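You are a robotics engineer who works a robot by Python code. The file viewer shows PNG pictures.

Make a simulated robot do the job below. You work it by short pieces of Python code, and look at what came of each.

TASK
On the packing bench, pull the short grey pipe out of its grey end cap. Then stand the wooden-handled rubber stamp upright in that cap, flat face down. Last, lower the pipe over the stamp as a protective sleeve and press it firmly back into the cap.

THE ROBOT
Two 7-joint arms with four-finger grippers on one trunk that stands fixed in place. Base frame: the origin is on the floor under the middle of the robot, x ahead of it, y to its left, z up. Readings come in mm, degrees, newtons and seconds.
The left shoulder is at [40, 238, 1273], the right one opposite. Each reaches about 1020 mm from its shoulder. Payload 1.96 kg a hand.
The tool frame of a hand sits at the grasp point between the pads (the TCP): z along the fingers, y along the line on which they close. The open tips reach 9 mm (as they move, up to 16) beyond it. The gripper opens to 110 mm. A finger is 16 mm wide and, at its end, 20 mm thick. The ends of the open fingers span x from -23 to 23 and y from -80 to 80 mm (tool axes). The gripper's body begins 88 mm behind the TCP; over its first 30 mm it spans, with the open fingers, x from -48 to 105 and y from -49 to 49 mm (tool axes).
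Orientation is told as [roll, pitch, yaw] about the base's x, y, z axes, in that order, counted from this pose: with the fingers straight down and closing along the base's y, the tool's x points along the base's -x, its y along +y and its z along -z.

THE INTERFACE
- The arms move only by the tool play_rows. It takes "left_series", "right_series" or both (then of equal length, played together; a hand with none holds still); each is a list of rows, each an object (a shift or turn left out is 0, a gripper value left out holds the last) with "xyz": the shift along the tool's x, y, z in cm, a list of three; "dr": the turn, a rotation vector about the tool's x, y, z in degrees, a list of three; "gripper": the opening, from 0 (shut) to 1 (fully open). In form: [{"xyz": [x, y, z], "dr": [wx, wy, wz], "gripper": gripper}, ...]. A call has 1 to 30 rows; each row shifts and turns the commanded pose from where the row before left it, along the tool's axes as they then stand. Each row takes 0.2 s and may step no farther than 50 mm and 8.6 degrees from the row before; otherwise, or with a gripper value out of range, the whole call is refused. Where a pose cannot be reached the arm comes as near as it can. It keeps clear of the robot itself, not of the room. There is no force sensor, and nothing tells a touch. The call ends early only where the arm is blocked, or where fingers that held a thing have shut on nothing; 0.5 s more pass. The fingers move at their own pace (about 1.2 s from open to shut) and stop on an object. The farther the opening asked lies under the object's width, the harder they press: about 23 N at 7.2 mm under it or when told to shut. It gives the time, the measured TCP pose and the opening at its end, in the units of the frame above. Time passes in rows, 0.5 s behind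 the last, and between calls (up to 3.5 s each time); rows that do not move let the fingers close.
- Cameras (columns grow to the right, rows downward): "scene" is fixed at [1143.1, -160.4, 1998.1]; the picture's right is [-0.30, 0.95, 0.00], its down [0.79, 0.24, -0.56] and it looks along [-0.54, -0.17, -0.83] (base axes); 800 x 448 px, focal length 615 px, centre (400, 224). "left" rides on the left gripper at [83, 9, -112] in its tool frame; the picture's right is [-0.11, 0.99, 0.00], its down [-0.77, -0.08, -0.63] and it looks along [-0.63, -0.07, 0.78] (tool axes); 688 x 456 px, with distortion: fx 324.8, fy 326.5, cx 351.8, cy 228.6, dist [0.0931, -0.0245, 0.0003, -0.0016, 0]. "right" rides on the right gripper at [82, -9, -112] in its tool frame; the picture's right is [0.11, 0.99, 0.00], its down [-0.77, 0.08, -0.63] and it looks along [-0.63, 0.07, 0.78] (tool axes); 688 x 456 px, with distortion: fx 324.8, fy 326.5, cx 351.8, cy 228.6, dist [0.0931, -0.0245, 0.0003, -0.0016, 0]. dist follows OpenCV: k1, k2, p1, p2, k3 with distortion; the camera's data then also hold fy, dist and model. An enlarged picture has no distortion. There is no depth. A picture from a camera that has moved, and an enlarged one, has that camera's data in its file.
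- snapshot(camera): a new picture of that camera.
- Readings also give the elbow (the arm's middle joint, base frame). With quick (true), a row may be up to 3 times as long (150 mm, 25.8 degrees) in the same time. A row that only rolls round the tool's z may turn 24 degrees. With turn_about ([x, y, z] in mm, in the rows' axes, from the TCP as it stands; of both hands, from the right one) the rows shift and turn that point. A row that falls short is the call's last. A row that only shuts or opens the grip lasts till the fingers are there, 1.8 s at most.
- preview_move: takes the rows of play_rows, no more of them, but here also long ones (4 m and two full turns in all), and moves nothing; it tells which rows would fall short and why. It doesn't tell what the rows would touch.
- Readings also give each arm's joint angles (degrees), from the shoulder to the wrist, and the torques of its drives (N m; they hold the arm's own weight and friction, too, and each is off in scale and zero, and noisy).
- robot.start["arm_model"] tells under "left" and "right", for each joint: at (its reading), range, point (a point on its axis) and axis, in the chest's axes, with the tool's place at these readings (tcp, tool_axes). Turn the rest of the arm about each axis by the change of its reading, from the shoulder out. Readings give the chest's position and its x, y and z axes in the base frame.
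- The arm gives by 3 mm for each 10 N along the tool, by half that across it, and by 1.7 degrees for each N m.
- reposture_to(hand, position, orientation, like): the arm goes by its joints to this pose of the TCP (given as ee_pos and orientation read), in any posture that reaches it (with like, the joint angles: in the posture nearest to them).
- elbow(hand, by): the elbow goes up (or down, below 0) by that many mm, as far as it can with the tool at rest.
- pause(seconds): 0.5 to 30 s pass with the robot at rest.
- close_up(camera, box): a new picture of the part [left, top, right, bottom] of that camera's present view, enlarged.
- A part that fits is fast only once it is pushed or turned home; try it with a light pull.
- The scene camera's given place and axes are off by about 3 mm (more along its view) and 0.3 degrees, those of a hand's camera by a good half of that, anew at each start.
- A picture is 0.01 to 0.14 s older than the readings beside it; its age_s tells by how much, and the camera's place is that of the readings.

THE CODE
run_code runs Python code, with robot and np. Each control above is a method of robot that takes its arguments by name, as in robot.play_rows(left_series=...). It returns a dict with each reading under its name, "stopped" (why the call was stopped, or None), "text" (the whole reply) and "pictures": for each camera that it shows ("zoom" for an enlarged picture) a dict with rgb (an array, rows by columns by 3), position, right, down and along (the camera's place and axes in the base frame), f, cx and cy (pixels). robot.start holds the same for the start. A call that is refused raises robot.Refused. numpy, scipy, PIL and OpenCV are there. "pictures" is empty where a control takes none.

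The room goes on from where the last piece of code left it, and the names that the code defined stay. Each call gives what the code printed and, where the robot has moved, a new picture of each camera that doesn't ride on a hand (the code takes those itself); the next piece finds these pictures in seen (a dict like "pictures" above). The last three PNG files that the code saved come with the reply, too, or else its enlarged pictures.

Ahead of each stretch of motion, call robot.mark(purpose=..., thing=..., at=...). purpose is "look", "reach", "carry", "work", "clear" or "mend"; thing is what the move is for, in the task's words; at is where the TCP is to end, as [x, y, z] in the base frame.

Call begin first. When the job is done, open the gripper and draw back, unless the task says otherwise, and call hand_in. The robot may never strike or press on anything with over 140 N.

Request:
begin()

```text
The code runs in /workdir/runs/start0.
t: 0.0
left_ee_pos: [439.8, -84.1, 1072.9]
left_orientation: [0.0, 0.0, -30.5]
left_opening: 110.1
left_joint angles: [109.4, 4.5, -106.8, 109.6, -99.7, 82.8, -134.7]
left_joint torques: [28.25, 4.39, 10.71, -2.82, 0.13, -0.24, -0.17]
left_elbow: [461.1, 240.6, 1410.4]
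right_ee_pos: [266.8, -634.5, 1122.9]
right_orientation: [0.0, 0.0, 0.0]
right_opening: 109.9
right_joint angles: [88.9, 12.2, 76.5, 119.1, 38.1, 128.5, 2.1]
right_joint torques: [24.06, -0.51, -12.01, -1.6, 0.1, 0.08, 0.14]
right_elbow: [465.7, -362.8, 1271.2]
chest position: [0.4, 0.5, 1272.5]
chest axes: [[1.0, 0.0, 0.0], [0.0, 1.0, 0.0], [0.0, 0.0, 1.0]]
at 0 s; pictures: scene
```

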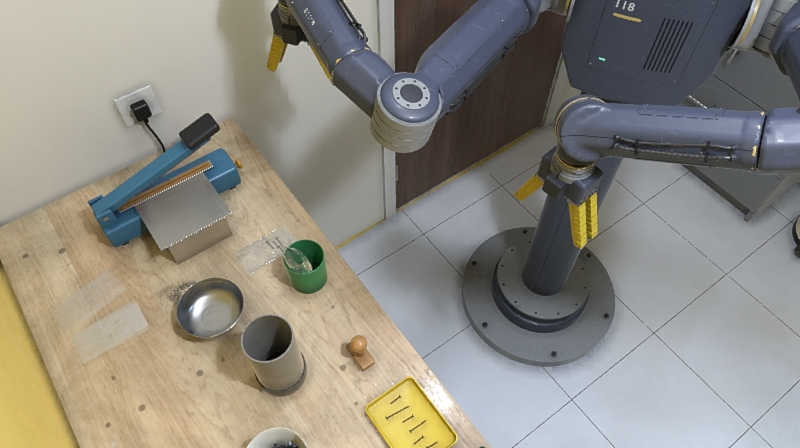

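```python
from PIL import Image
import json
print(robot.start.keys())
print(json.dumps(robot.start['arm_model'],default=str))
p=robot.start['pictures']['scene']
print({k:v for k,v in p.items() if k!='rgb'})
z=robot.close_up(camera='scene',box=[220,290,400,410])
print(z['text'])
Z1=z['pictures']['zoom']
print({k:v for k,v in Z1.items() if k!='rgb'},Z1['rgb'].shape)
Image.fromarray(Z1['rgb']).save('z1.png')
l=robot.snapshot(camera='left');r=robot.snapshot(camera='right')
L0=l['pictures']['left'];R0=r['pictures']['right']
print({k:v for k,v in L0.items() if k!='rgb'})
Image.fromarray(L0['rgb']).save('l0.png');Image.fromarray(R0['rgb']).save('r0.png')
```

```text
dict_keys(['stopped', 'text', 't', 'left_ee_pos', 'left_orientation', 'left_opening', 'left_joint angles', 'left_joint torques', 'left_elbow', 'right_ee_pos', 'right_orientation', 'right_opening', 'right_joint angles', 'right_joint torques', 'right_elbow', 'chest position', 'chest axes', 'pictures', 'arm_model'])
{"left": {"at": [109.41, 4.53, -106.78, 109.57, -99.67, 82.79, -134.72], "range": [[-66.0, 170.0], [-23.0, 147.0], [-147.0, 147.0], [2.0, 144.0], [-164.0, 164.0], [-164.0, 164.0], [-172.0, 172.0]], "point": [[40.0, 161.1, 0.0], [40.0, 238.3, 0.0], [164.8, 248.8, 44.0], [461.6, 241.7, 138.4], [475.5, 131.8, 108.2], [438.7, -84.4, 27.9], [438.7, -84.4, -27.1]], "axis": [[0.0, -1.0, 0.0], [-0.3324, 0.0, 0.9432], [-0.9402, -0.079, -0.3313], [0.2967, 0.2878, -0.9106], [0.1573, 0.9257, 0.3439], [0.8396, 0.2118, 0.5002], [-0.0002, 0.0005, 1.0]], "slides": [false, false, false, false, false, false, false], "tcp": [438.8, -84.5, -199.9], "tool_axes": [[-0.861, 0.5087, -0.0004], [0.5087, 0.861, -0.0003], [0.0002, -0.0005, -1.0]]}, "right": {"at": [88.87, 12.19, 76.48, 119.11, 38.12, 128.54, 2.12], "range": [[-66.0,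 170.0], [-23.0, 147.0], [-147.0, 147.0], [2.0, 144.0], [-164.0, 164.0], [-164.0, 164.0], [-172.0, 172.0]], "point": [[40.0, -161.1, 0.0], [40.0, -238.3, 0.0], [169.7, -266.4, -2.5], [465.8, -363.2, -0.6], [419.3, -464.6, 26.5], [267.3, -634.5, 77.2], [267.3, -634.5, 22.2]], "axis": [[0.0, -1.0, 0.0], [-0.0196, 0.0, -0.9998], [0.9772, -0.2112, -0.0192], [-0.0685, -0.2285, -0.9711], [-0.6508, -0.7275, 0.2171], [0.032, -0.8653, -0.5002], [0.0, 0.0, -1.0]], "slides": [false, false, false, false, false, false, false], "tcp": [267.3, -634.5, -150.7], "tool_axes": [[-1.0, 0.0001, 0.0], [0.0001, 1.0, 0.0], [0.0, 0.0, -1.0]]}}
{'position': array([1143.1, -160.4, 1998.1]), 'right': array([-0.2965,  0.955 ,  0.    ]), 'down': array([ 0.7881,  0.2446, -0.5649]), 'along': array([-0.5395, -0.1675, -0.8252]), 'f': 615.4, 'cx': 400.0, 'cy': 224.0, 'age_s': 0.113}
3.73 times; it has an f, cx and cy of its own
{'position': array([1143.1, -160.4, 1998.1]), 'right': array([-0.2965,  0.955 ,  0.    ]), 'down': array([ 0.7881,  0.2446, -0.5649]), 'along': array([-0.5395, -0.1675, -0.8252]), 'f': 2297.6, 'cx': 736.0, 'cy': -246.4, 'age_s': 0.113} (448, 800, 3)
{'position': array([ 371.3,  -35.7, 1185.4]), 'right': array([ 5.970e-01,  8.022e-01, -1.000e-04]), 'down': array([ 0.6225, -0.4633,  0.6308]), 'along': array([ 0.506 , -0.3766, -0.776 ]), 'f': 324.8, 'cx': 351.8, 'cy': 228.6, 'fy': 326.5, 'dist': array([ 0.0931, -0.0245,  0.0003, -0.0016,  0.    ]), 'model': 'radial', 'age_s': 0.116}
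at 0 s; pictures: z1.png, l0.png, r0.png
```

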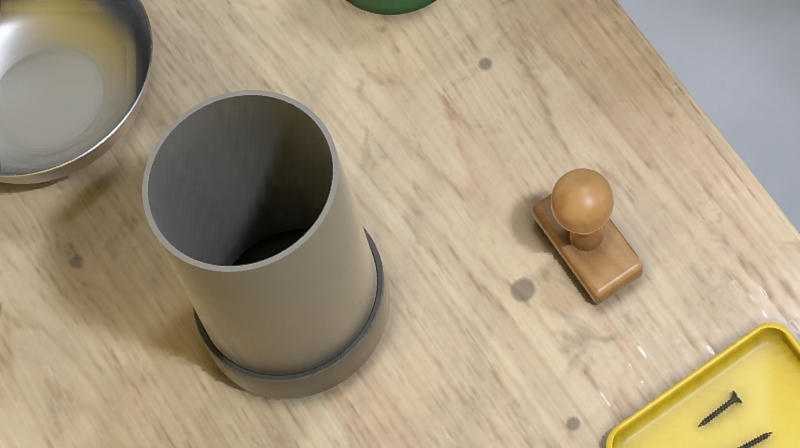

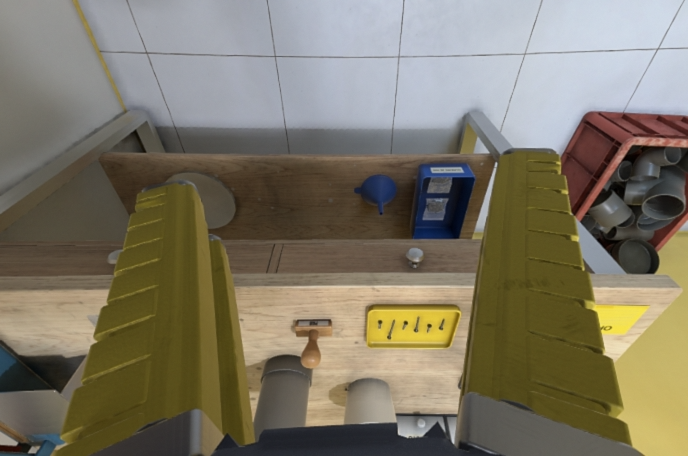

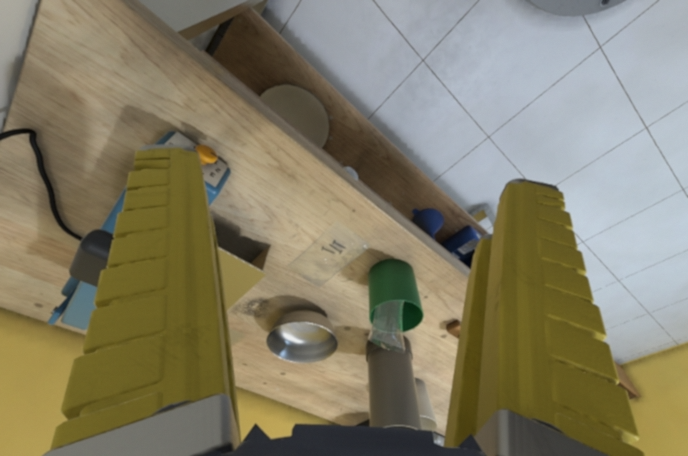

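```python
import cv2
from scipy.spatial.transform import Rotation as Rot
from scipy.optimize import least_squares
S0=robot.start['pictures']['scene']
def ray(p,u,v):
    fx=p['f'];fy=p.get('fy',fx)
    if 'dist' in p and p['dist'] is not None:
        K=np.array([[fx,0,p['cx']],[0,fy,p['cy']],[0,0,1]])
        x,y=cv2.undistortPoints(np.array([[[u,v]]],float),K,np.array(p['dist']))[0,0]
    else: x=(u-p['cx'])/fx;y=(v-p['cy'])/fy
    d=np.array(p['along'])+x*np.array(p['right'])+y*np.array(p['down'])
    return np.array(p['position']),d/np.linalg.norm(d)
def onz(p,u,v,z):
    o,d=ray(p,u,v);return o+d*(z-o[2])/d[2]
def proj(p,X):
    X=np.atleast_2d(X)-np.array(p['position'])
    c=np.stack([X@p['right'],X@p['down'],X@p['along']],1)
    x=c[:,0]/c[:,2];y=c[:,1]/c[:,2]
    if 'dist' in p and p['dist'] is not None:
        k1,k2,p1,p2,k3=p['dist'];r2=x*x+y*y;k=1+k1*r2+k2*r2*r2+k3*r2**3
        x,y=x*k+2*p1*x*y+p2*(r2+2*x*x),y*k+p1*(r2+2*y*y)+2*p2*x*y
    return np.stack([p['cx']+p['f']*x,p['cy']+p.get('fy',p['f'])*y],1)
def tri(*obs):
    A=np.zeros((3,3));b=np.zeros(3);rs=[ray(*o) for o in obs]
    for o,d in rs:
        M=np.eye(3)-np.outer(d,d);A+=M;b+=M@o
    X=np.linalg.solve(A,b)
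    return X,[float(np.linalg.norm(np.cross(X-o,d))) for o,d in rs]
def zoom(cam,box,name=None):
    p=robot.close_up(camera=cam,box=box)['pictures']['zoom']
    if name: Image.fromarray(p['rgb']).save(name)
    return p
np.set_printoptions(precision=2,suppress=True)
ZL=zoom('left',[235,305,435,438],'zl.png')
ZR=zoom('right',[330,305,510,432],'zr.png')
ZS=zoom('scene',[130,230,520,448],'zs.png')
print(ZL['rgb'].shape,ZL['f'],ZL['cx'],ZL['cy'])
```

```text
(452, 688, 3) 1133.5 400.2 -256.1
at 0 s; pictures: zl.png, zr.png, zs.png
```

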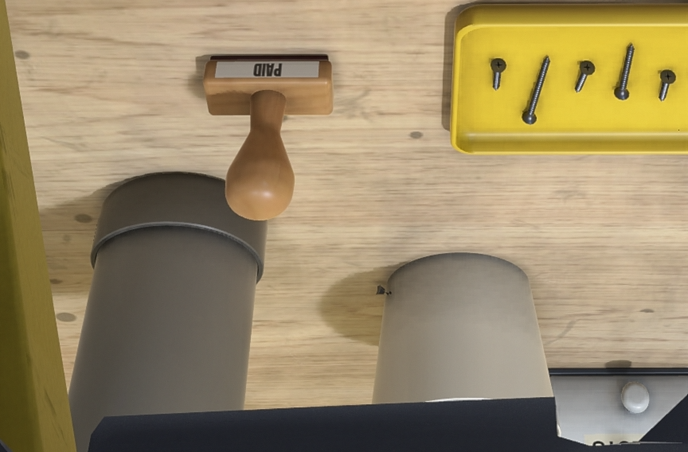

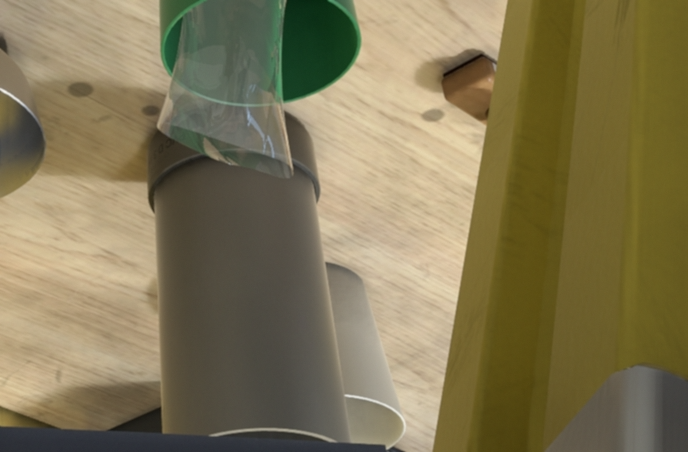

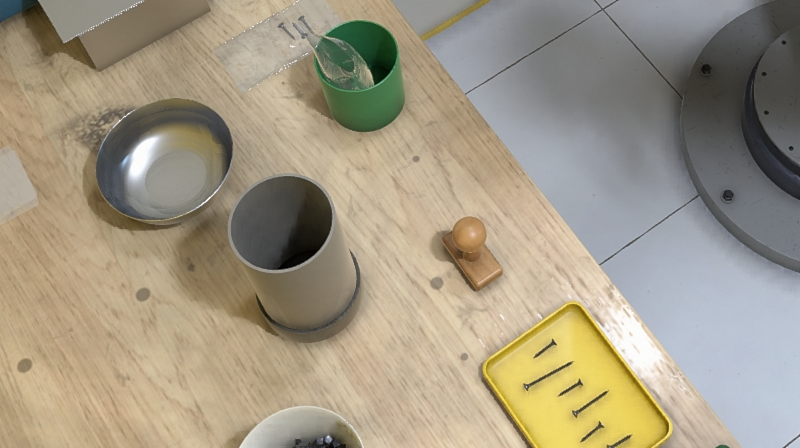

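```python
print(tri((ZS,464,356),(ZL,416,135)))
print(tri((ZS,416,159),(ZL,22,54)))
print(tri((Z1,522,289),(ZR,433,115)))
print(tri((ZS,143,294),(ZL,66,317),(ZR,80,89)))
print(tri((ZS,191,267),(ZL,83,218),(ZR,150,110)))
print('knob',tri((Z1,582,200),(ZL,260,187)))
Zp=zoom('scene',[205,310,339,400],'zp.png')
Zs=zoom('scene',[295,315,429,390],'zst.png')
ZLs=zoom('left',[255,305,369,381],'zls.png')
```

```text
(array([ 808.17, -350.63,  850.83]), [0.16549019512151755, 0.16549019512161345])
(array([ 634.58, -462.95,  852.12]), [1.105472776567157, 1.1054727765672463])
(array([ 749.28, -397.53,  852.33]), [1.872359008706641, 1.8723590087066577])
(array([ 823.25, -627.23,  842.86]), [38.85827098483857, 21.187479115358062, 54.32834228687232])
(array([ 791.23, -587.36,  840.45]), [44.86572189601009, 10.904346422721948, 39.937552404372866])
knob (array([ 718.18, -373.51,  913.53]), [0.3677766993816387, 0.3677766993815238])
at 0 s; pictures: zp.png, zst.png, zls.png
```

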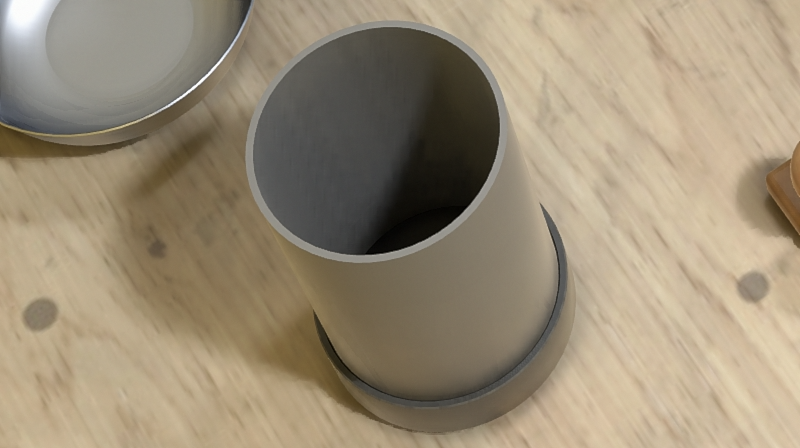

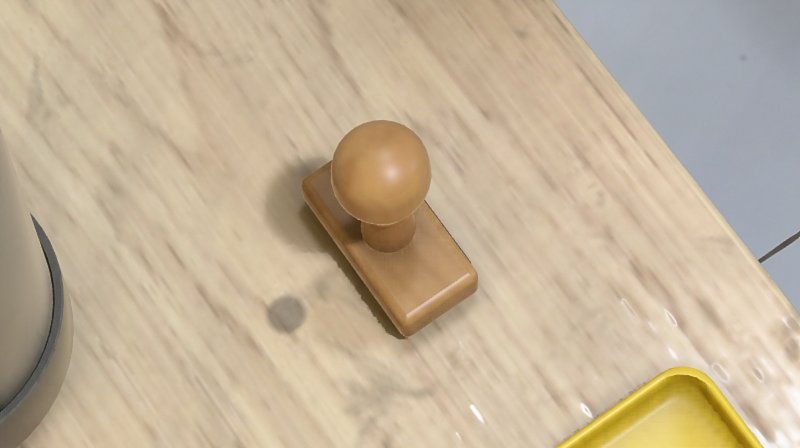

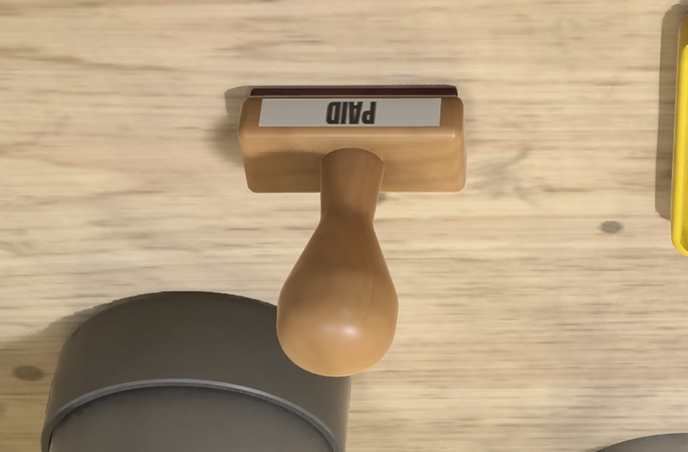

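```python
ZT=851.3
def circ(c,r,z,n=360):
    t=np.linspace(0,2*np.pi,n);return np.stack([c[0]+r*np.cos(t),c[1]+r*np.sin(t),np.full(n,z)],1)
obs={'ptop':[(Zp,246,155),(Zp,385,20),(Zp,508,125),(Zp,360,263),(ZR,275,428.5),(ZR,335,441),(ZR,212,434)],
'ptopin':[(Zp,253,155),(Zp,385,26.5),(Zp,500,125),(Zp,360,255)],
'ctop':[(Zp,568,270),(Zp,420,407),(Zp,543,206),(Zp,315,324),(ZLs,180,379),(ZLs,42,437),(ZL,170,222),(ZL,263,270),(ZR,149,195),(ZR,320,190)],
'cbot':[(Zp,432,432),(Zp,577,298),(ZLs,190,291),(ZL,175,171),(Zp,520,403)]}
def res(x):
    cx,cy,rp,ri,zp,rc,zc=x;o=[]
    for k,(r,z) in {'ptop':(rp,zp),'ptopin':(ri,zp),'ctop':(rc,zc),'cbot':(rc,ZT)}.items():
        for p,u,v in obs[k]:
            X=onz(p,u,v,z);o.append(np.hypot(X[0]-cx,X[1]-cy)-r)
    return o
f=least_squares(res,[800,-470,38,36,990,41,880]);print(f.x,f.fun)
def overlay(p,curves,name):
    im=p['rgb'].copy()
    for c in curves:
        for u,v in proj(p,c):
            if 0<=u<im.shape[1]-1 and 0<=v<im.shape[0]-1: im[int(round(v)),int(round(u))]=(255,0,0)
    if name: Image.fromarray(im).save(name)
    return im
cx,cy,rp,ri,zp,rc,zc=f.x
cs=[circ((cx,cy),rp,zp),circ((cx,cy),rc,zc),circ((cx,cy),rc,ZT)]
overlay(Zp,cs,'o1.png');overlay(ZL,cs,'o2.png');overlay(ZR,cs,'o3.png')
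# stamp
print('knob',tri((Zs,381.5,172),(ZLs,338,318)))
for u,v in [(251,87),(458,86)]: print(onz(ZLs,u,v,ZT))
print(tri((Zs,406,317),(ZLs,463,190)),tri((Zs,476,270),(ZLs,461,131)),tri((Zs,304,182),(ZLs,247,190)))
print('knob diam',100/Zs['f']*np.dot(np.array([718,-373,913])-Zs['position'],Zs['along']),121/ZLs['f']*np.dot(np.array([718,-373,913])-ZLs['position'],ZLs['along']))
for n,uv in {'edge0':(232,118),'edge1':(490,446),'green':(308,277),'bowl':(212,315),'trayA':(366,410),'trayB':(410,380),'trayC':(457,440)}.items(): print(n,onz(S0,*uv,ZT))
print('whitecup',onz(ZL,460,253,ZT),onz(ZL,388,285,ZT),onz(ZL,530,285,ZT))
```

```text
[ 790.01 -508.26   45.61   43.96  990.89   48.04  881.49] [  5.78   7.59  -4.13  -5.22 -13.4   19.36  -9.97   4.95   6.63  -5.21
  -6.38   0.19   4.69  -2.95   2.     0.02  -6.86  -0.34   5.19  -7.02
   4.61   3.95  -0.14  -2.99  -2.61   2.25]
knob (array([ 718.33, -373.31,  913.37]), [0.16443481102182977, 0.16443481102185462])
[ 691.02 -389.26  851.3 ]
[ 725.14 -342.62  851.3 ]
(array([ 745.69, -357.46,  868.12]), [0.8978879422888968, 0.8978879422887678]) (array([ 723.92, -340.92,  867.69]), [1.1198283854365498, 1.1198283854367352]) (array([ 710.79, -405.92,  867.07]), [0.2564822132878437, 0.2564822132876425])
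knob diam 31.581744869631486 31.31275855157132
edge0 [ 206.78 -901.42  851.3 ]
edge1 [810.35 -93.08 851.3 ]
green [ 582.33 -539.94  851.3 ]
bowl [ 723.64 -694.31  851.3 ]
trayA [ 815.02 -328.9   851.3 ]
trayB [ 735.09 -266.95  851.3 ]
trayC [ 817.77 -152.77  851.3 ]
whitecup [ 925.38 -403.49  851.3 ] [ 931.85 -462.34  851.3 ] [ 984.45 -391.62  851.3 ]
at 0 s; pictures: o1.png, o2.png, o3.png
```

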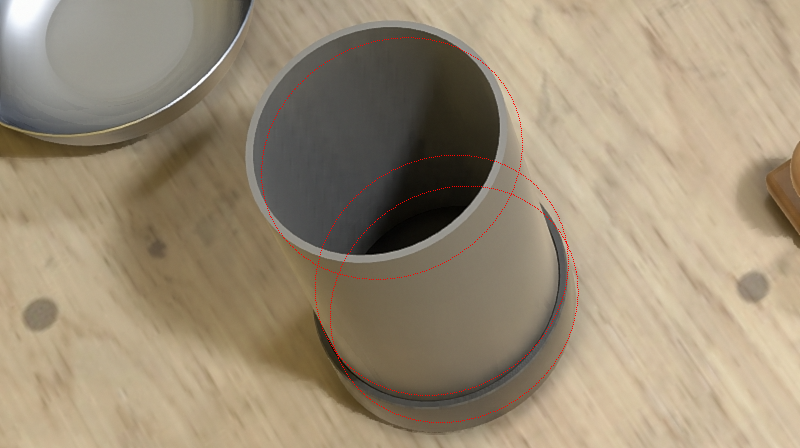

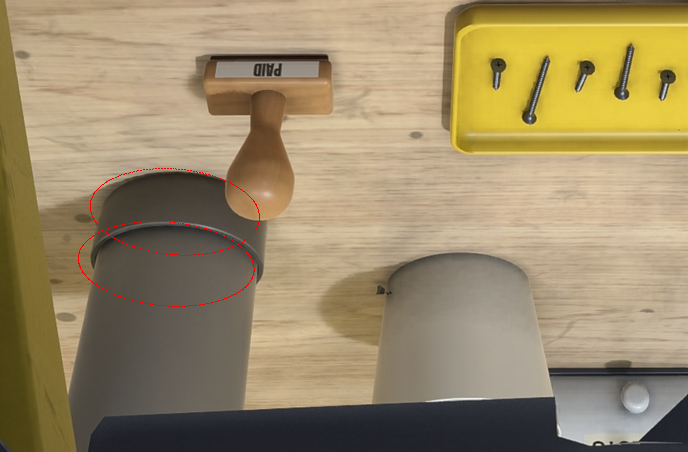

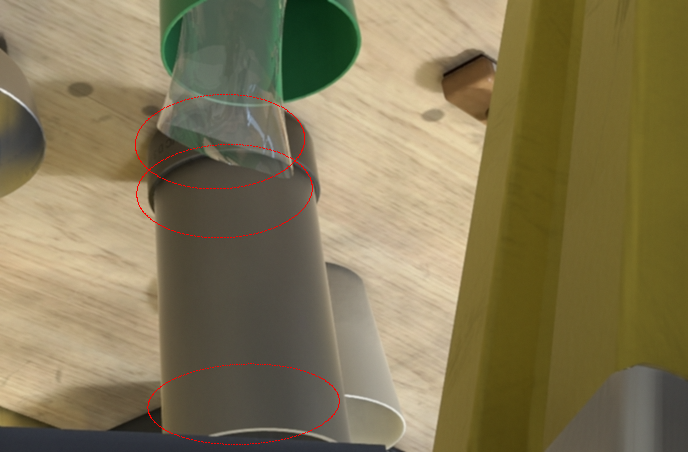

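```python
f=least_squares(res,[795,-500,45,42,1030,48,882]);print(f.x,f.fun)
cx,cy,rp,ri,zp,rc,zc=f.x
cs=[circ((cx,cy),rp,zp),circ((cx,cy),rc,zc),circ((cx,cy),rc,ZT)]
overlay(Zp,cs,'o1.png');overlay(ZL,cs,'o2.png');overlay(ZR,cs,'o3.png')
```

```text
[ 794.57 -505.34   45.29   42.36 1016.24   47.18  880.6 ] [ 0.88  0.19 -1.82 -0.49  0.42  1.43 -0.6   1.42  0.58 -1.64 -0.37 -0.11
  0.14  0.26  2.42  0.51 -0.62  0.15  0.78 -3.86  3.65 -0.29 -0.29 -0.62
 -0.2  -1.91]
at 0 s; pictures: o1.png, o2.png, o3.png
```

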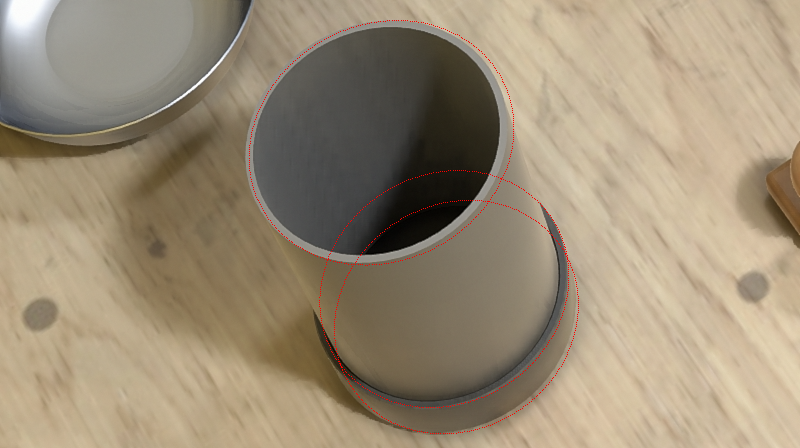

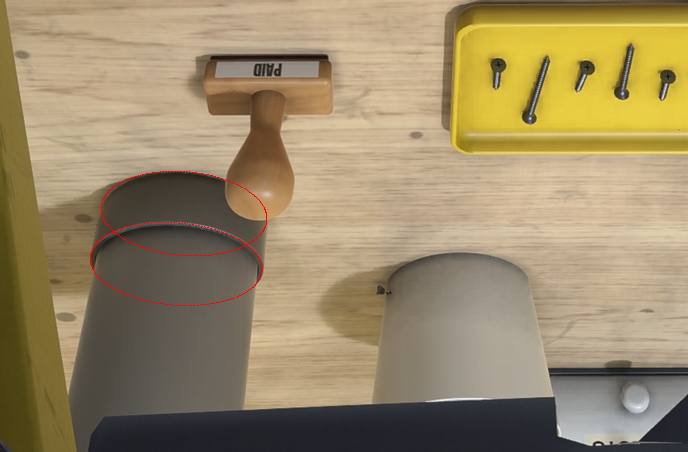

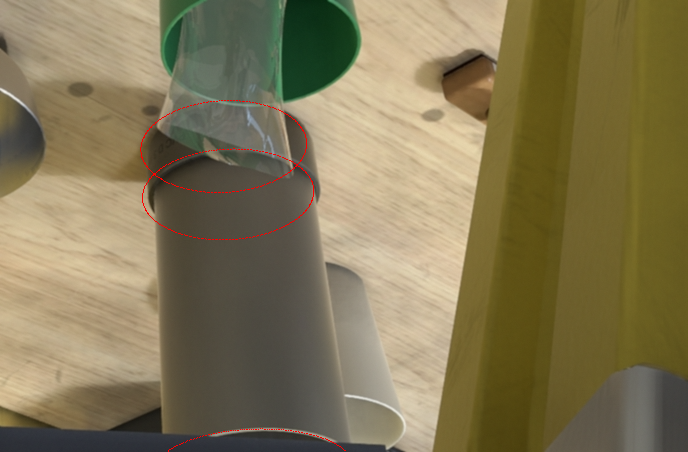

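```python
G1=zoom('scene',[470,130,680,260],'g1.png')
G2=zoom('scene',[220,0,380,90],'g2.png')
G3=zoom('scene',[220,210,380,300],'g3.png')
```

```text
at 0 s; pictures: g1.png, g2.png, g3.png
```

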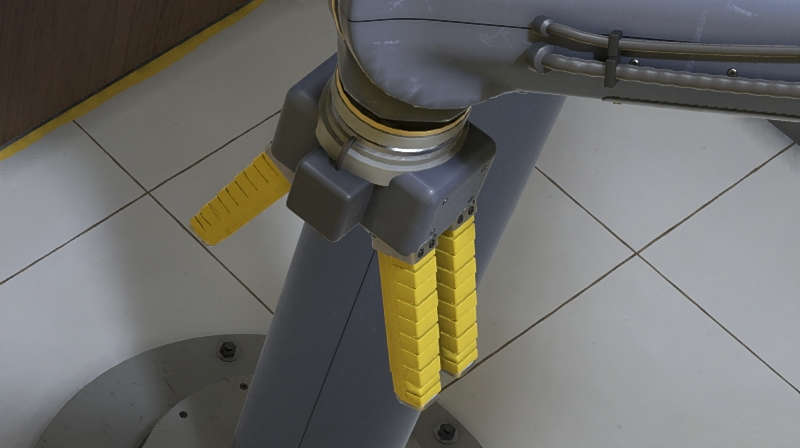

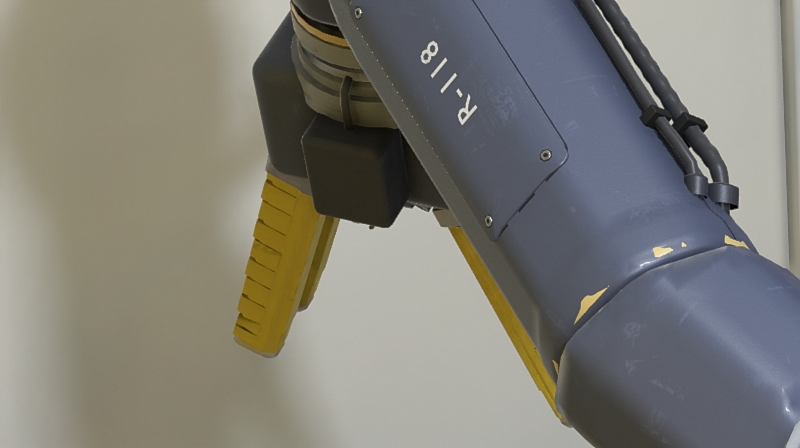

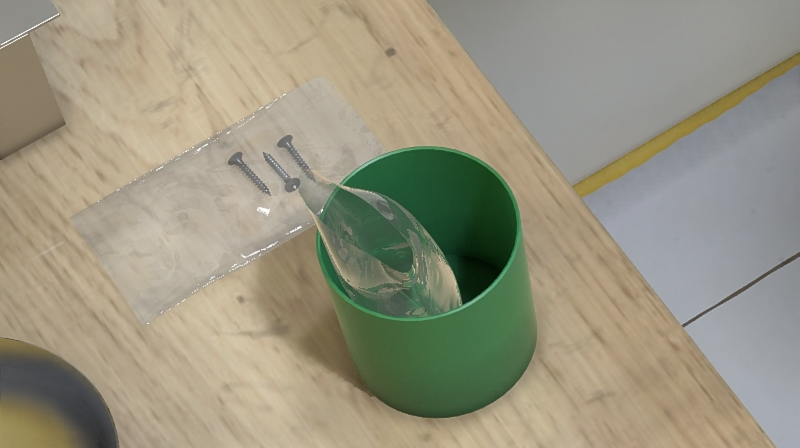

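```python
B0=np.diag([-1.,1,-1])
def RofO(o): return Rot.from_euler('xyz',o,degrees=True).as_matrix()@B0
def OofR(R): return Rot.from_matrix(R@B0.T).as_euler('xyz',degrees=True)
st=robot.start
RL=RofO(st['left_orientation']);PL=np.array(st['left_ee_pos'])
print(RL)
def tool_on_x(p,P,R,u,v,x):
    o,d=ray(p,u,v);o=R.T@(o-P);d=R.T@d
    return o+d*(x-o[0])/d[0]
for uv in [(186,184),(195,186),(200,408),(220,430),(140,192),(62,436),(512,150),(501,154),(470,392),(460,386),(557,153),(630,440)]:
    print(uv,tool_on_x(L0,PL,RL,*uv,23),tool_on_x(L0,PL,RL,*uv,7))
for uv in [(222,240),(254,440)]: print(uv,tool_on_x(L0,PL,RL,*uv,-23))
# green cup
def resg(x):
    o=[]
    for u,v in [(316,228),(430,147),(522,228),(415,320),(480,297)]:
        X=onz(G3,u,v,x[3]);o.append(np.hypot(X[0]-x[0],X[1]-x[1])-x[2])
    for u,v in [(440,418),(538,328),(500,398),(380,398)]:
        X=onz(G3,u,v,ZT);o.append(np.hypot(X[0]-x[0],X[1]-x[1])-x[2])
    return o
g=least_squares(resg,[582,-540,40,940]);print('green',g.x,g.fun)
print('bag top',tri((G3,298,185),(ZR,157,127)),tri((G3,310,168),(ZR,157,127)),tri((G3,298,185),(ZR,292,178)),tri((G3,310,168),(ZR,292,178)),tri((G3,355,290),(ZR,292,178)))
CH=np.array(st['chest position'])
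def fk(hand,q,all=False):
    m=st['arm_model'][hand];R=np.eye(3);t=np.zeros(3);pts=[]
    for i in range(7):
        a=np.array(m['axis'][i]);a=a/np.linalg.norm(a);p=np.array(m['point'][i])
        pts.append(R@p+t+CH)
        Ri=Rot.from_rotvec(a*np.radians(q[i]-m['at'][i])).as_matrix()
        t=t+R@(p-Ri@p);R=R@Ri
    P=R@np.array(m['tcp'])+t+CH;Rt=R@np.array(m['tool_axes']).T
    return (P,Rt,np.array(pts)) if all else (P,Rt)
def ik(hand,P,R,q0,w=0.02):
    m=st['arm_model'][hand];rg=np.array(m['range']);q0=np.clip(q0,rg[:,0]+.1,rg[:,1]-.1)
    def r(q):
        p,Rt=fk(hand,q)
        return np.concatenate([p-P,Rot.from_matrix(Rt@R.T).as_rotvec()*300,w*(q-q0)])
    s=least_squares(r,q0,bounds=(rg[:,0],rg[:,1]))
    return s.x,np.linalg.norm(s.fun[:6])
print(fk('left',st['left_joint angles']))
zoom('right',[330,240,470,370],'g3.png')
```

```text
[[-0.86  0.51  0.  ]
 [ 0.51  0.86  0.  ]
 [ 0.    0.   -1.  ]]
(186, 184) [ 23.   -64.04  -1.82] [  7.   -82.78  27.41]
(195, 186) [ 23.   -59.76  -3.94] [  7.   -77.37  24.73]
(200, 408) [ 23.   -27.3  -85.28] [  7.   -36.34 -78.1 ]
(220, 430) [ 23.   -22.33 -89.09] [  7.   -30.06 -82.9 ]
(140, 192) [ 23.   -80.1   -5.06] [   7.   -103.09   23.32]
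(62, 436) [ 23.   -50.44 -87.96] [  7.   -65.6  -81.48]
(512, 150) [23.   59.53  0.14] [ 7.   73.42 29.89]
(501, 154) [23.   55.02 -1.93] [ 7.   67.72 27.27]
(470, 392) [ 23.    21.14 -85.15] [  7.    24.89 -77.93]
(460, 386) [ 23.    19.73 -84.1 ] [  7.    23.11 -76.6 ]
(557, 153) [23.   72.17 -5.55] [ 7.  89.4 22.7]
(630, 440) [ 23.    41.88 -92.32] [  7.    51.11 -86.99]
(222, 240) [-23.   -73.54  18.99]
(254, 440) [-23.   -33.33 -74.55]
green [ 581.05 -538.77   41.21  933.63] [ 0.72 -0.24  0.69  0.07 -0.18  0.39 -0.79  0.42 -1.09]
bag top (array([ 594.16, -577.78,  970.23]), [1.8546177193753988, 1.8546177193753575]) (array([ 587.58, -576.99,  973.68]), [0.06412715005116465, 0.0641271500508438]) (array([ 600.38, -547.24,  993.32]), [23.378616939946717, 23.378616939946564]) (array([ 593.98, -546.89,  996.21]), [21.208529466368695, 21.20852946636854]) (array([ 629.36, -527.25,  971.14]), [11.931632854127603, 11.931632854127582])
(array([ 438.93,  -83.97, 1072.31]), array([[-0.86,  0.51,  0.  ],
       [ 0.51,  0.86,  0.  ],
       [-0.  ,  0.  , -1.  ]]))
at 0 s; pictures: g3.png
```

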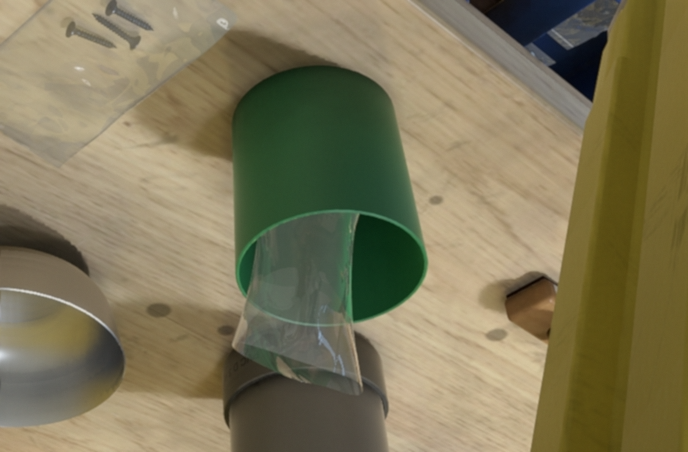

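```python
def Rh(yaw,th=0,up=True):
    y,t=np.radians([yaw,th]);z=np.array([np.cos(y)*np.cos(t),np.sin(y)*np.cos(t),-np.sin(t)])
    x=np.array([np.cos(y)*np.sin(t),np.sin(y)*np.sin(t),np.cos(t)])*(1 if up else -1)
    return np.stack([x,np.cross(z,x),z],1)
# bench edge
E=[onz(G3,430,0,ZT),onz(G3,576,194,ZT),onz(G3,775,446,ZT),onz(Zs,555,0,ZT),onz(Zs,760,262,ZT),onz(L0,240,285,ZT),onz(L0,470,287,ZT)]
print(np.array(E))
# box on hand
for uv in [(308,222),(325,200),(345,160)]:
    o,d=ray(G1,*uv);o=RL.T@(o-PL);d=RL.T@d
    print(uv,[o+d*(z-o[2])/d[2] for z in (-118,-140,-160)])
RR=RofO(st['right_orientation']);PR=np.array(st['right_ee_pos'])
def tritool(a,b):
    A=np.zeros((3,3));bb=np.zeros(3)
    for (p,P,R,uv) in [(G1,PL,RL,a),(G2,PR,RR,b)]:
        o,d=ray(p,*uv);o=R.T@(o-P);d=R.T@d;M=np.eye(3)-np.outer(d,d);A+=M;bb+=M@o
    return np.linalg.solve(A,bb)
print('box',tritool((287,205),(316,212)),tritool((335,241),(390,227)),tritool((303,165),(303,135)),tritool((351,200),(385,152)))
rng=np.random.default_rng(0)
def sols(hand,P,R,n=30):
    m=st['arm_model'][hand];rg=np.array(m['range']);out=[]
    q,e=ik(hand,P,R,np.array(st[hand+'_joint angles']));print(' near',q,round(e,1),'elbow',fk(hand,q,True)[2][3])
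    for i in range(n):
        q,e=ik(hand,P,R,rng.uniform(rg[:,0],rg[:,1]),w=0.002)
        if e<1: out.append(q)
    return out
W=np.array([633.4,-423.5])
for up in (True,False):
    for yaw in (-48,-58):
        R=Rh(yaw,0,up);P=np.array([*W,878])-10*R[:,2]
        print('left',up,yaw)
        for q in sols('left',P,R,12): print('   ',q,fk('left',q,True)[2][3])
```

```text
[[ 420.09 -610.59  851.3 ]
 [ 498.96 -509.11  851.3 ]
 [ 590.83 -385.68  851.3 ]
 [ 616.61 -349.73  851.3 ]
 [ 686.88 -256.23  851.3 ]
 [ 575.95 -399.32  851.3 ]
 [ 788.69 -121.17  851.3 ]]
(308, 222) [array([ -53.14,    2.49, -118.  ]), array([ -69.27,   10.36, -140.  ]), array([ -83.92,   17.51, -160.  ])]
(325, 200) [array([ -36.86,   -0.61, -118.  ]), array([ -53.43,    7.34, -140.  ]), array([ -68.49,   14.57, -160.  ])]
(345, 160) [array([ -10.55,   -9.94, -118.  ]), array([ -27.84,   -1.73, -140.  ]), array([ -43.55,    5.73, -160.  ])]
box [ -50.02  -12.17 -114.45] [ -49.02   17.18 -113.69] [ -57.23   -6.95 -156.09] [ -50.17   19.7  -148.86]
left True -48
 near [ 40.82 -23.   -72.18  40.41 -91.54 -22.11 -42.67] 0.1 elbow [306.27  36.9  980.16]
    [  54.56  -23.   -107.62   40.38  106.44   40.75  127.36] [ 356.42   36.89 1035.27]
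    [ 40.87 -23.   -72.3   40.37 -91.46 -22.18 -42.58] [306.46  36.88 980.34]
    [ 40.87 -23.   -72.3   40.37 -91.46 -22.19 -42.57] [306.46  36.88 980.35]
    [ 40.87 -23.   -72.3   40.37 -91.46 -22.19 -42.58] [306.46  36.88 980.35]
    [ 40.87 -23.   -72.3   40.37 -91.45 -22.19 -42.57] [306.47  36.88 980.35]
    [  52.39  -22.47 -101.95   40.38  -57.96  -37.93  -34.31] [ 350.38   39.81 1025.06]
left True -58
 near [ 50.38 -20.4  -91.57  38.06 -97.62 -24.87 -12.66] 0.1 elbow [ 350.42   53.57 1014.65]
    [  39.49  -23.    -59.91   38.01    4.26   14.07 -167.62] [305.12  39.53 977.32]
    [ 52.3  -20.56 -96.96  38.01  75.93  27.53 153.04] [ 356.64   52.67 1022.98]
    [ 52.67 -20.6  -98.    38.01  77.04  28.05 152.78] [ 357.79   52.42 1024.63]
    [  39.99  -22.74  -61.45   38.   -164.    -14.2    16.45] [307.53  40.92 978.56]
left False -48
 near [  35.62  -23.    -54.02   41.53 -164.    -11.54 -172.  ] 33.5 elbow [287.35  41.23 961.21]
    [ 40.91 -23.   -72.43  40.34 -91.37 -22.26 137.51] [306.62  36.86 980.5 ]
    [ 40.91 -23.   -72.43  40.33 -91.37 -22.26 137.51] [306.62  36.86 980.51]
    [ 40.91 -23.   -72.43  40.33 -91.36 -22.27 137.51] [306.63  36.86 980.51]
    [ 40.92 -23.   -72.44  40.35  77.47  22.28 -53.8 ] [306.66  36.86 980.55]
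    [  54.52  -23.   -107.57   40.34  -52.63  -40.71  148.44] [ 356.27   36.89 1035.07]
    [ 40.92 -23.   -72.44  40.35  77.46  22.28 -53.8 ] [306.66  36.86 980.54]
left False -58
 near [  41.51  -22.06  -66.16   37.97 -150.22  -15.   -172.  ] 0.0 elbow [314.69  44.57 982.76]
    [  40.13  -22.68  -61.9    37.97 -162.64  -14.28 -164.4 ] [308.18  41.22 978.96]
    [  39.98  -22.75  -61.46   37.97 -164.    -14.23 -163.54] [307.5   40.84 978.59]
    [  53.89  -20.82 -101.49   37.97   80.55   29.79  -27.86] [ 361.35   51.25 1030.15]
    [  59.66  -22.77 -118.65   37.97  -64.82  -38.26  171.34] [ 374.83   40.77 1058.37]
    [ 39.51 -23.   -59.98  37.97   4.45  14.11  12.23] [305.19  39.51 977.4 ]
at 0 s; pictures: none, as the robot has not moved
```

```python
C0=np.array([794.6,-505.5])
for up in (True,False):
  for C,yaw in ((C0,-20),(W,15)):
    R=Rh(yaw,0,up);P=np.array([*C,988])-6*R[:,2]
    print('right',up,C,yaw)
    for q in sols('right',P,R,8): print('   ',q,fk('right',q,True)[2][3])
def rows_from(P0,R0,poses,grips=None):
    rows=[];P=np.array(P0,float);R=R0
    for i,(P1,R1) in enumerate(poses):
        r={'xyz':[float(v) for v in R.T@(P1-P)/10],'dr':[float(v) for v in Rot.from_matrix(R.T@R1).as_rotvec(degrees=True)]}
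        if grips is not None and grips[i] is not None: r['gripper']=float(grips[i])
        rows.append(r);P=np.array(P1,float);R=R1
    return rows
Rg=Rh(-20,0,False);Pg=np.array([*C0,988])-6*Rg[:,2]
pv=robot.preview_move(right_series=rows_from(PR,RR,[(Pg-120*Rg[:,2]+[0,0,60],Rg),(Pg,Rg)]))
print(pv)
```

```text
right True [ 794.6 -505.5] -20
 near [ 24.27  23.2   -2.54  83.51 145.22  30.15  39.65] 0.0 elbow [ 237.92 -410.89  914.83]
    [  32.08   -3.04   35.49   83.51 -164.     28.25  -48.93] [ 298.44 -233.58  911.52]
    [  73.96   51.7  -109.87   83.49  131.82   72.91  107.98] [ 324.28 -565.86 1179.29]
    [ 63.53 -18.52  92.56  83.51  51.19 -58.1   88.13] [ 424.78 -128.57 1079.56]
    [ 65.16  52.9  -95.23  83.49 -11.88 -68.73 -39.88] [ 305.13 -570.94 1146.69]
    [ 57.15 -18.24  82.13  83.51  50.87 -52.67  94.9 ] [ 404.6  -130.41 1042.86]
    [ 26.78  34.43 -19.73  83.5  -25.5  -39.16 -97.64] [ 235.5  -478.87  955.13]
    [ 60.93  52.98 -88.32  83.49 129.83  66.67  99.78] [ 296.76 -571.27 1131.18]
right True [ 633.4 -423.5] 15
 near [ 94.17   6.91 146.84 107.21  93.79 152.09 141.73] 0.0 elbow [ 478.36 -309.02 1276.77]
    [ 39.88  72.29 -74.49 107.2   99.48  40.29 130.23] [ 152.88 -649.69 1151.71]
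    [  4.93  16.68  23.07 107.22  82.25 -48.97 146.8 ] [ 106.83 -377.31  856.53]
    [  3.72  57.73 -20.34 107.21 122.05  12.69 106.55] [  87.29 -605.9  1029.17]
    [ 29.93  71.03 -61.66 107.21 -60.94 -35.64 -32.93] [ 139.47 -646.86 1131.95]
right False [ 794.6 -505.5] -20
 near [ 94.16   1.1  147.    85.32 164.    87.29   5.3 ] 27.7 elbow [ 483.31 -264.4  1277.03]
    [ 28.32   3.4   25.13  83.51  16.7  -25.03 -12.21] [ 275.91 -278.11  898.58]
    [ 44.48  50.11 -60.61  83.49 128.8   57.59 -91.32] [ 266.25 -558.95 1065.74]
    [ 24.24  20.53   1.2   83.51 -16.43 -28.46  47.35] [ 240.56 -393.71  908.45]
    [ 24.47  17.01   6.02  83.51 -11.5  -26.6   36.51] [ 245.2  -370.64  901.94]
    [ 26.     9.47  16.36  83.51   2.9  -24.43  10.29] [ 259.61 -319.89  895.52]
right False [ 633.4 -423.5] 15
 near [ 87.45  -1.57 136.25 107.21  96.69 164.   -34.42] 0.0 elbow [ 481.87 -248.59 1229.02]
    [ 33.34  71.56 -66.11 107.2  100.26  37.31 -50.63] [ 144.2  -648.08 1139.12]
    [ -0.58  45.46  -4.27 107.21  46.42  -9.8    4.35] [  70.24 -551.56  960.14]
    [  -0.05   48.8    -8.02  107.22 -164.      7.21 -151.32] [  72.89 -567.77  977.6 ]
    [  1.13  52.82 -13.05 107.21 -24.03  -7.68  79.12] [  78.01 -585.9   999.89]
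    [  -0.41   46.8    -5.74  107.22 -146.71    8.54 -170.74] [  71.13 -558.19  967.03]
    [ 34.55  71.73 -67.68 107.2  100.1   37.88 -50.45] [ 145.85 -648.45 1141.57]
{'stopped': None, 'text': 'right hand would fall short: row 2 (row 2: joint 3, 5 at its end (1 is at the shoulder); short by 124.0 mm and 1.0 degrees; another posture of the arm reaches the last pose)', 'right hand would fall short': 'row 2 (row 2: joint 3, 5 at its end (1 is at the shoulder); short by 124.0 mm and 1.0 degrees; another posture of the arm reaches the last pose)', 'pictures': {}}
at 0 s; pictures: scene
```

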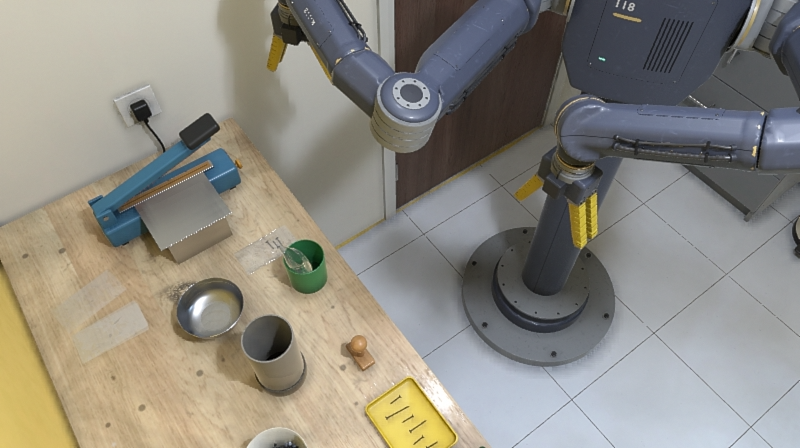

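```python
print('wall',onz(S0,336,247,0),onz(S0,385,220,0),onz(S0,545,125,0),onz(L0,127,112,0),onz(L0,72,0,0))
print('sealer handle',tri((S0,199,131),(R0,92,255)))
Rg=Rh(-20,0,True);Pg=np.array([*C0,988])-6*Rg[:,2]
for back,upz,th in ((110,70,15),(130,110,25)):
  Rp=Rh(-20,th,True);Pp=Pg-back*Rg[:,2]+[0,0,upz]
  for like in ([44.5,50,-60,83,128,57,88],[55,62,-75,100,115,57,100]):
    q1,e=ik('right',Pp,Rp,np.array(like));print(Pp,q1,e)
    q0=np.array(st['right_joint angles'])
    for s in np.linspace(0,1,9):
        P,R,pts=fk('right',q0+(q1-q0)*s,True);print('   ',round(s,2),P,R[:,2],'elb',pts[3],'wr',pts[5])
```

```text
wall [  11.71 -768.76   -0.  ] [-163.94 -628.27    0.  ] [-859.95 -110.97    0.  ] [ 250.31 -930.65    0.  ] [  -6.26 -751.16    0.  ]
sealer handle (array([ 403.97, -839.74, 1024.58]), [0.12590297847659856, 0.1259029784767835])
[ 685.6  -465.83 1058.  ] [ 50.81  63.53 -64.25 114.2  153.47  79.64  63.66] 0.007758809464377918
    0.0 [ 267.56 -633.98 1121.81] [-0.  0. -1.] elb [ 466.18 -362.78 1272.11] wr [ 267.63 -634.1  1349.71]
    0.12 [ 233.06 -723.82 1230.49] [-0.09 -0.45 -0.89] elb [ 450.3  -405.94 1247.63] wr [ 253.62 -620.72 1432.69]
    0.25 [ 229.34 -763.11 1368.79] [-0.18 -0.8  -0.57] elb [ 429.95 -444.87 1224.74] wr [ 269.53 -580.18 1498.63]
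    0.38 [ 276.43 -746.05 1501.87] [-0.16 -0.98 -0.14] elb [ 405.68 -480.08 1203.41] wr [ 313.42 -523.35 1533.07]
    0.5 [ 377.34 -682.61 1586.28] [ 0.01 -0.96  0.27] elb [ 377.61 -512.27 1183.82] wr [ 375.73 -463.02 1525.34]
    0.62 [ 511.72 -596.36 1584.64] [ 0.31 -0.81  0.5 ] elb [ 345.48 -542.12 1166.58] wr [ 440.93 -411.67 1471.43]
    0.75 [ 638.7  -516.86 1481.07] [ 0.65 -0.6   0.46] elb [ 308.97 -570.12 1152.78] wr [ 490.58 -379.39 1375.71]
    0.88 [ 709.57 -469.32 1290.71] [ 0.89 -0.43  0.17] elb [ 267.98 -596.41 1144.03] wr [ 507.32 -372.07 1251.02]
    1.0 [ 685.6  -465.83 1058.  ] [ 0.91 -0.33 -0.26] elb [ 222.92 -620.71 1142.25] wr [ 478.74 -390.54 1116.98]
[ 685.6  -465.83 1058.  ] [ 63.06  65.22 -80.43 114.19 153.37  80.22  70.95] 0.008754216829381989
    0.0 [ 267.56 -633.98 1121.81] [-0.  0. -1.] elb [ 466.18 -362.78 1272.11] wr [ 267.63 -634.1  1349.71]
    0.12 [ 233.42 -725.   1249.78] [-0.08 -0.48 -0.87] elb [ 450.47 -406.87 1259.62] wr [ 250.76 -615.21 1448.74]
    0.25 [ 228.51 -755.14 1406.49] [-0.16 -0.84 -0.52] elb [ 431.38 -446.13 1247.19] wr [ 264.88 -564.16 1525.41]
    0.38 [ 275.46 -720.86 1551.89] [-0.15 -0.99 -0.05] elb [ 409.32 -481.4  1234.3 ] wr [ 309.3  -495.82 1564.21]
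    0.5 [ 379.   -639.1  1638.74] [ 0.02 -0.93  0.37] elb [ 384.04 -513.74 1220.78] wr [ 374.39 -427.31 1554.69]
    0.62 [ 518.11 -542.43 1628.96] [ 0.33 -0.74  0.59] elb [ 354.75 -544.08 1207.11] wr [ 443.34 -374.49 1494.26]
    0.75 [ 648.91 -467.26 1509.8 ] [ 0.67 -0.52  0.53] elb [ 320.49 -573.01 1194.48] wr [ 495.71 -348.81 1389.65]
    0.88 [ 718.61 -439.77 1302.43] [ 0.91 -0.37  0.2 ] elb [ 280.46 -600.52 1184.73] wr [ 512.1  -355.05 1256.49]
    1.0 [ 685.6  -465.83 1058.  ] [ 0.91 -0.33 -0.26] elb [ 234.51 -625.97 1180.08] wr [ 478.74 -390.54 1116.98]
[ 666.8  -458.99 1098.  ] [ 33.52  52.07 -24.93 118.89 164.    94.98  25.53] 0.059369670620271736
    0.0 [ 267.56 -633.98 1121.81] [-0.  0. -1.] elb [ 466.18 -362.78 1272.11] wr [ 267.63 -634.1  1349.71]
    0.12 [ 247.33 -716.53 1188.01] [-0.05 -0.39 -0.92] elb [ 452.36 -396.93 1229.23] wr [ 258.24 -627.31 1397.44]
    0.25 [ 252.28 -768.87 1280.89] [-0.08 -0.72 -0.69] elb [ 432.29 -428.66 1189.42] wr [ 270.29 -604.78 1438.01]
    0.38 [ 295.74 -781.75 1377.38] [-0.03 -0.93 -0.37] elb [ 406.73 -458.09 1153.42] wr [ 301.89 -570.39 1462.38]
    0.5 [ 379.17 -753.94 1446.96] [ 0.14 -0.99 -0.07] elb [ 376.4  -485.42 1121.86] wr [ 347.32 -528.84 1462.93]
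    0.62 [ 488.29 -692.77 1460.74] [ 0.4  -0.91  0.11] elb [ 341.99 -510.89 1095.38] wr [ 397.74 -485.23 1434.93]
    0.75 [ 594.82 -612.23 1401.84] [ 0.67 -0.74  0.11] elb [ 304.17 -534.74 1074.63] wr [ 442.45 -444.5  1377.6 ]
    0.88 [ 664.21 -529.21 1273.  ] [ 0.85 -0.52 -0.1 ] elb [ 263.73 -557.19 1060.32] wr [ 470.55 -411.05 1294.69]
    1.0 [ 666.8  -458.96 1097.99] [ 0.85 -0.31 -0.42] elb [ 221.64 -578.35 1053.22] wr [ 472.71 -388.28 1194.28]
[ 666.8  -458.99 1098.  ] [ 33.54  52.09 -24.96 118.9  164.    94.98  25.56] 0.08164099784753678
    0.0 [ 267.56 -633.98 1121.81] [-0.  0. -1.] elb [ 466.18 -362.78 1272.11] wr [ 267.63 -634.1  1349.71]
    0.12 [ 247.31 -716.54 1188.05] [-0.05 -0.39 -0.92] elb [ 452.36 -396.94 1229.24] wr [ 258.22 -627.31 1397.47]
    0.25 [ 252.26 -768.88 1280.97] [-0.08 -0.72 -0.69] elb [ 432.28 -428.69 1189.45] wr [ 270.27 -604.76 1438.07]
    0.38 [ 295.72 -781.74 1377.51] [-0.03 -0.93 -0.37] elb [ 406.72 -458.13 1153.47] wr [ 301.88 -570.35 1462.45]
    0.5 [ 379.16 -753.9  1447.11] [ 0.14 -0.99 -0.07] elb [ 376.4  -485.47 1121.93] wr [ 347.32 -528.79 1463.01]
    0.62 [ 488.3  -692.7  1460.88] [ 0.4  -0.91  0.11] elb [ 341.98 -510.95 1095.46] wr [ 397.75 -485.16 1435.  ]
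    0.75 [ 594.85 -612.15 1401.95] [ 0.67 -0.74  0.11] elb [ 304.17 -534.81 1074.72] wr [ 442.47 -444.43 1377.65]
    0.88 [ 664.24 -529.15 1273.06] [ 0.85 -0.52 -0.1 ] elb [ 263.73 -557.26 1060.43] wr [ 470.57 -411.   1294.71]
    1.0 [ 666.8  -458.95 1097.99] [ 0.85 -0.31 -0.42] elb [ 221.64 -578.42 1053.35] wr [ 472.71 -388.26 1194.27]
at 0 s; pictures: none, as the robot has not moved
```

```python
def sn(P): 
    d=np.array(P)[...,:2]-[207,-901];return d@[.598,.801],d@[.801,-.598]
def pathdev(hand,q0,q1,n=15):
    Ps=np.array([fk(hand,q0+(q1-q0)*s)[0] for s in np.linspace(0,1,n)])
    a,b=Ps[0],Ps[-1];t=np.clip((Ps-a)@(b-a)/np.sum((b-a)**2),0,1)
    return np.linalg.norm(Ps-(a+t[:,None]*(b-a)),axis=1).max(),Ps[:,2].min(),sn(Ps)[0].min()
q0=np.array(st['right_joint angles']);rg=np.array(st['arm_model']['right']['range'])
for up in (True,False):
    Rp=Rh(-20,15,up);Pp=Pg-110*Rg[:,2]+[0,0,70]
    out=[]
    for i in range(150):
        q,e=ik('right',Pp,Rp,rng.uniform(rg[:,0],rg[:,1]),w=0.002)
        if e<1: out.append((*pathdev('right',q0,q),q))
    out.sort(key=lambda a:a[0]);print(up,len(out))
    for o in out[:40:2]: print(np.array(o[:3]),o[3],fk('right',o[3],True)[2][3])
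```

```text
True 98
[  74.48 1050.53  250.1 ] [  94.62  -22.83  121.94  114.21  161.01   80.07 -138.6 ] [ 459.18  -92.01 1288.91]
[  74.52 1050.69  250.1 ] [  94.32  -23.    121.53  114.21  161.03   80.04 -138.15] [ 458.86  -90.89 1286.91]
[  74.52 1050.69  250.1 ] [  94.32  -23.    121.53  114.21  161.03   80.04 -138.15] [ 458.86  -90.89 1286.91]
[  76.77 1041.42  250.1 ] [ 106.03  -13.59  138.75  114.2   159.99   81.47 -158.28] [ 465.57 -155.11 1368.9 ]
[ 115.14 1058.    250.1 ] [ 46.59 -23.    58.46 114.21 161.38  75.7  -75.33] [356.22 -90.88 997.58]
[ 115.14 1058.    250.1 ] [ 46.59 -23.    58.46 114.21 161.38  75.7  -75.33] [356.22 -90.88 997.58]
[ 141.48 1058.    164.16] [104.23 -15.47 135.94 114.2   26.64 -81.24  71.67] [ 465.55 -141.98 1355.96]
[ 145.92 1031.7   162.12] [110.91  -7.23 147.   114.2   26.4  -82.15  57.9 ] [ 462.45 -200.05 1404.23]
[ 145.92 1031.7   162.12] [110.91  -7.23 147.   114.2   26.4  -82.15  57.9 ] [ 462.45 -200.05 1404.23]
[ 150.51 1058.    165.75] [ 94.32 -23.   121.53 114.2   26.61 -80.05  87.41] [ 458.86  -90.89 1286.91]
[ 174.98 1058.    218.56] [ 27.23  -2.53  27.73 114.21 159.34  74.58 -35.84] [ 269.07 -233.73  892.24]
[ 244.11 1058.    173.46] [ 20.35  19.15   7.4  114.21 157.05  75.12  -4.08] [ 216.03 -387.04  893.31]
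[ 260.96 1058.    157.78] [ 46.59 -23.    58.46 114.21  23.87 -75.71 147.14] [356.22 -90.88 997.58]
[ 260.96 1058.    157.78] [ 46.59 -23.    58.46 114.21  23.87 -75.71 147.14] [356.22 -90.88 997.58]
[ 260.96 1058.    157.78] [ 46.59 -23.    58.46 114.21  23.87 -75.71 147.14] [356.22 -90.88 997.58]
[ 279.68 1058.    155.26] [ 41.33 -19.53  51.01 114.21  23.28 -75.32 155.36] [ 337.15 -114.12  966.64]
[ 314.4  1058.    146.97] [ 33.23 -11.65  38.56 114.21  22.16 -74.81 170.67] [ 301.84 -168.65  920.68]
[ 317.42 1058.    146.16] [ 32.62 -10.9   37.55 114.21  22.06 -74.77 172.  ] [ 298.84 -173.99  917.47]
[ 361.34 1058.    134.59] [  25.49    1.07   24.02  114.21   20.68  -74.59 -168.55] [ 257.99 -259.57  886.38]
[ 388.27 1058.    123.92] [ 28.16  52.07 -29.57 114.2  154.17  77.89  41.82] [ 200.15 -576.89 1035.01]
False 88
[  74.52 1050.69  250.1 ] [ 94.32 -23.   121.53 114.21 161.03  80.04  41.85] [ 458.86  -90.89 1286.91]
[  74.52 1050.69  250.1 ] [ 94.32 -23.   121.53 114.21 161.03  80.04  41.85] [ 458.86  -90.89 1286.91]
[  81.19 1033.94  250.1 ] [110.91  -7.23 147.   114.2  159.29  82.14  10.81] [ 462.45 -200.06 1404.23]
[  81.19 1033.94  250.1 ] [110.91  -7.23 147.   114.2  159.29  82.14  10.81] [ 462.45 -200.06 1404.23]
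[ 115.14 1058.    250.1 ] [ 46.59 -23.    58.46 114.21 161.38  75.7  104.67] [356.22 -90.88 997.58]
[ 116.04 1058.    250.1 ] [ 46.06 -22.7   57.73 114.21 161.35  75.66 105.48] [354.43 -92.87 994.49]
[ 133.25 1058.    245.04] [ 38.01 -16.75  46.09 114.21 160.8   75.08 119.11] [ 323.67 -133.17  947.36]
[ 143.3  1058.    164.89] [ 100.71  -18.64  130.63  114.2    26.67  -80.8  -102.28] [ 464.26 -120.17 1330.88]
[ 145.92 1031.7   162.12] [ 110.91   -7.23  147.    114.2    26.4   -82.15 -122.1 ] [ 462.45 -200.05 1404.23]
[ 150.51 1058.    165.75] [ 94.32 -23.   121.53 114.2   26.61 -80.05 -92.59] [ 458.86  -90.89 1286.91]
[ 150.51 1058.    165.75] [ 94.32 -23.   121.53 114.2   26.61 -80.05 -92.59] [ 458.86  -90.89 1286.91]
[ 234.53 1058.    179.17] [ 20.8   16.34   9.88 114.21 157.34  74.98 172.  ] [ 221.07 -367.79  888.62]
[ 260.96 1058.    157.78] [ 46.59 -23.    58.46 114.21  23.87 -75.71 -32.86] [356.22 -90.88 997.58]
[ 260.96 1058.    157.78] [ 46.59 -23.    58.46 114.21  23.87 -75.71 -32.86] [356.22 -90.88 997.58]
[ 274.47 1058.    155.97] [ 42.73 -20.56  53.03 114.21  23.45 -75.42 -26.94] [ 342.49 -107.17  974.87]
[ 297.17 1058.    151.58] [ 36.98 -15.77  44.53 114.21  22.72 -75.02 -16.95] [ 319.25 -139.89  941.5 ]
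[ 350.29 1058.    130.42] [  23.52   45.31  -19.23  114.21  154.67   77.15 -148.08] [ 196.28 -544.84  992.62]
[ 363.65 1058.    134.01] [ 25.2    1.74  23.35 114.21  20.61 -74.6   12.48] [ 256.03 -264.39  885.58]
[ 393.43 1058.    127.22] [ 22.25  10.04  15.51 114.21  19.83 -74.75  24.87] [ 234.33 -323.76  882.75]
[ 403.26 1058.    125.23] [ 21.56  12.72  13.1  114.21  19.61 -74.84  28.77] [ 228.36 -342.62  884.44]
at 0 s; pictures: none, as the robot has not moved
```

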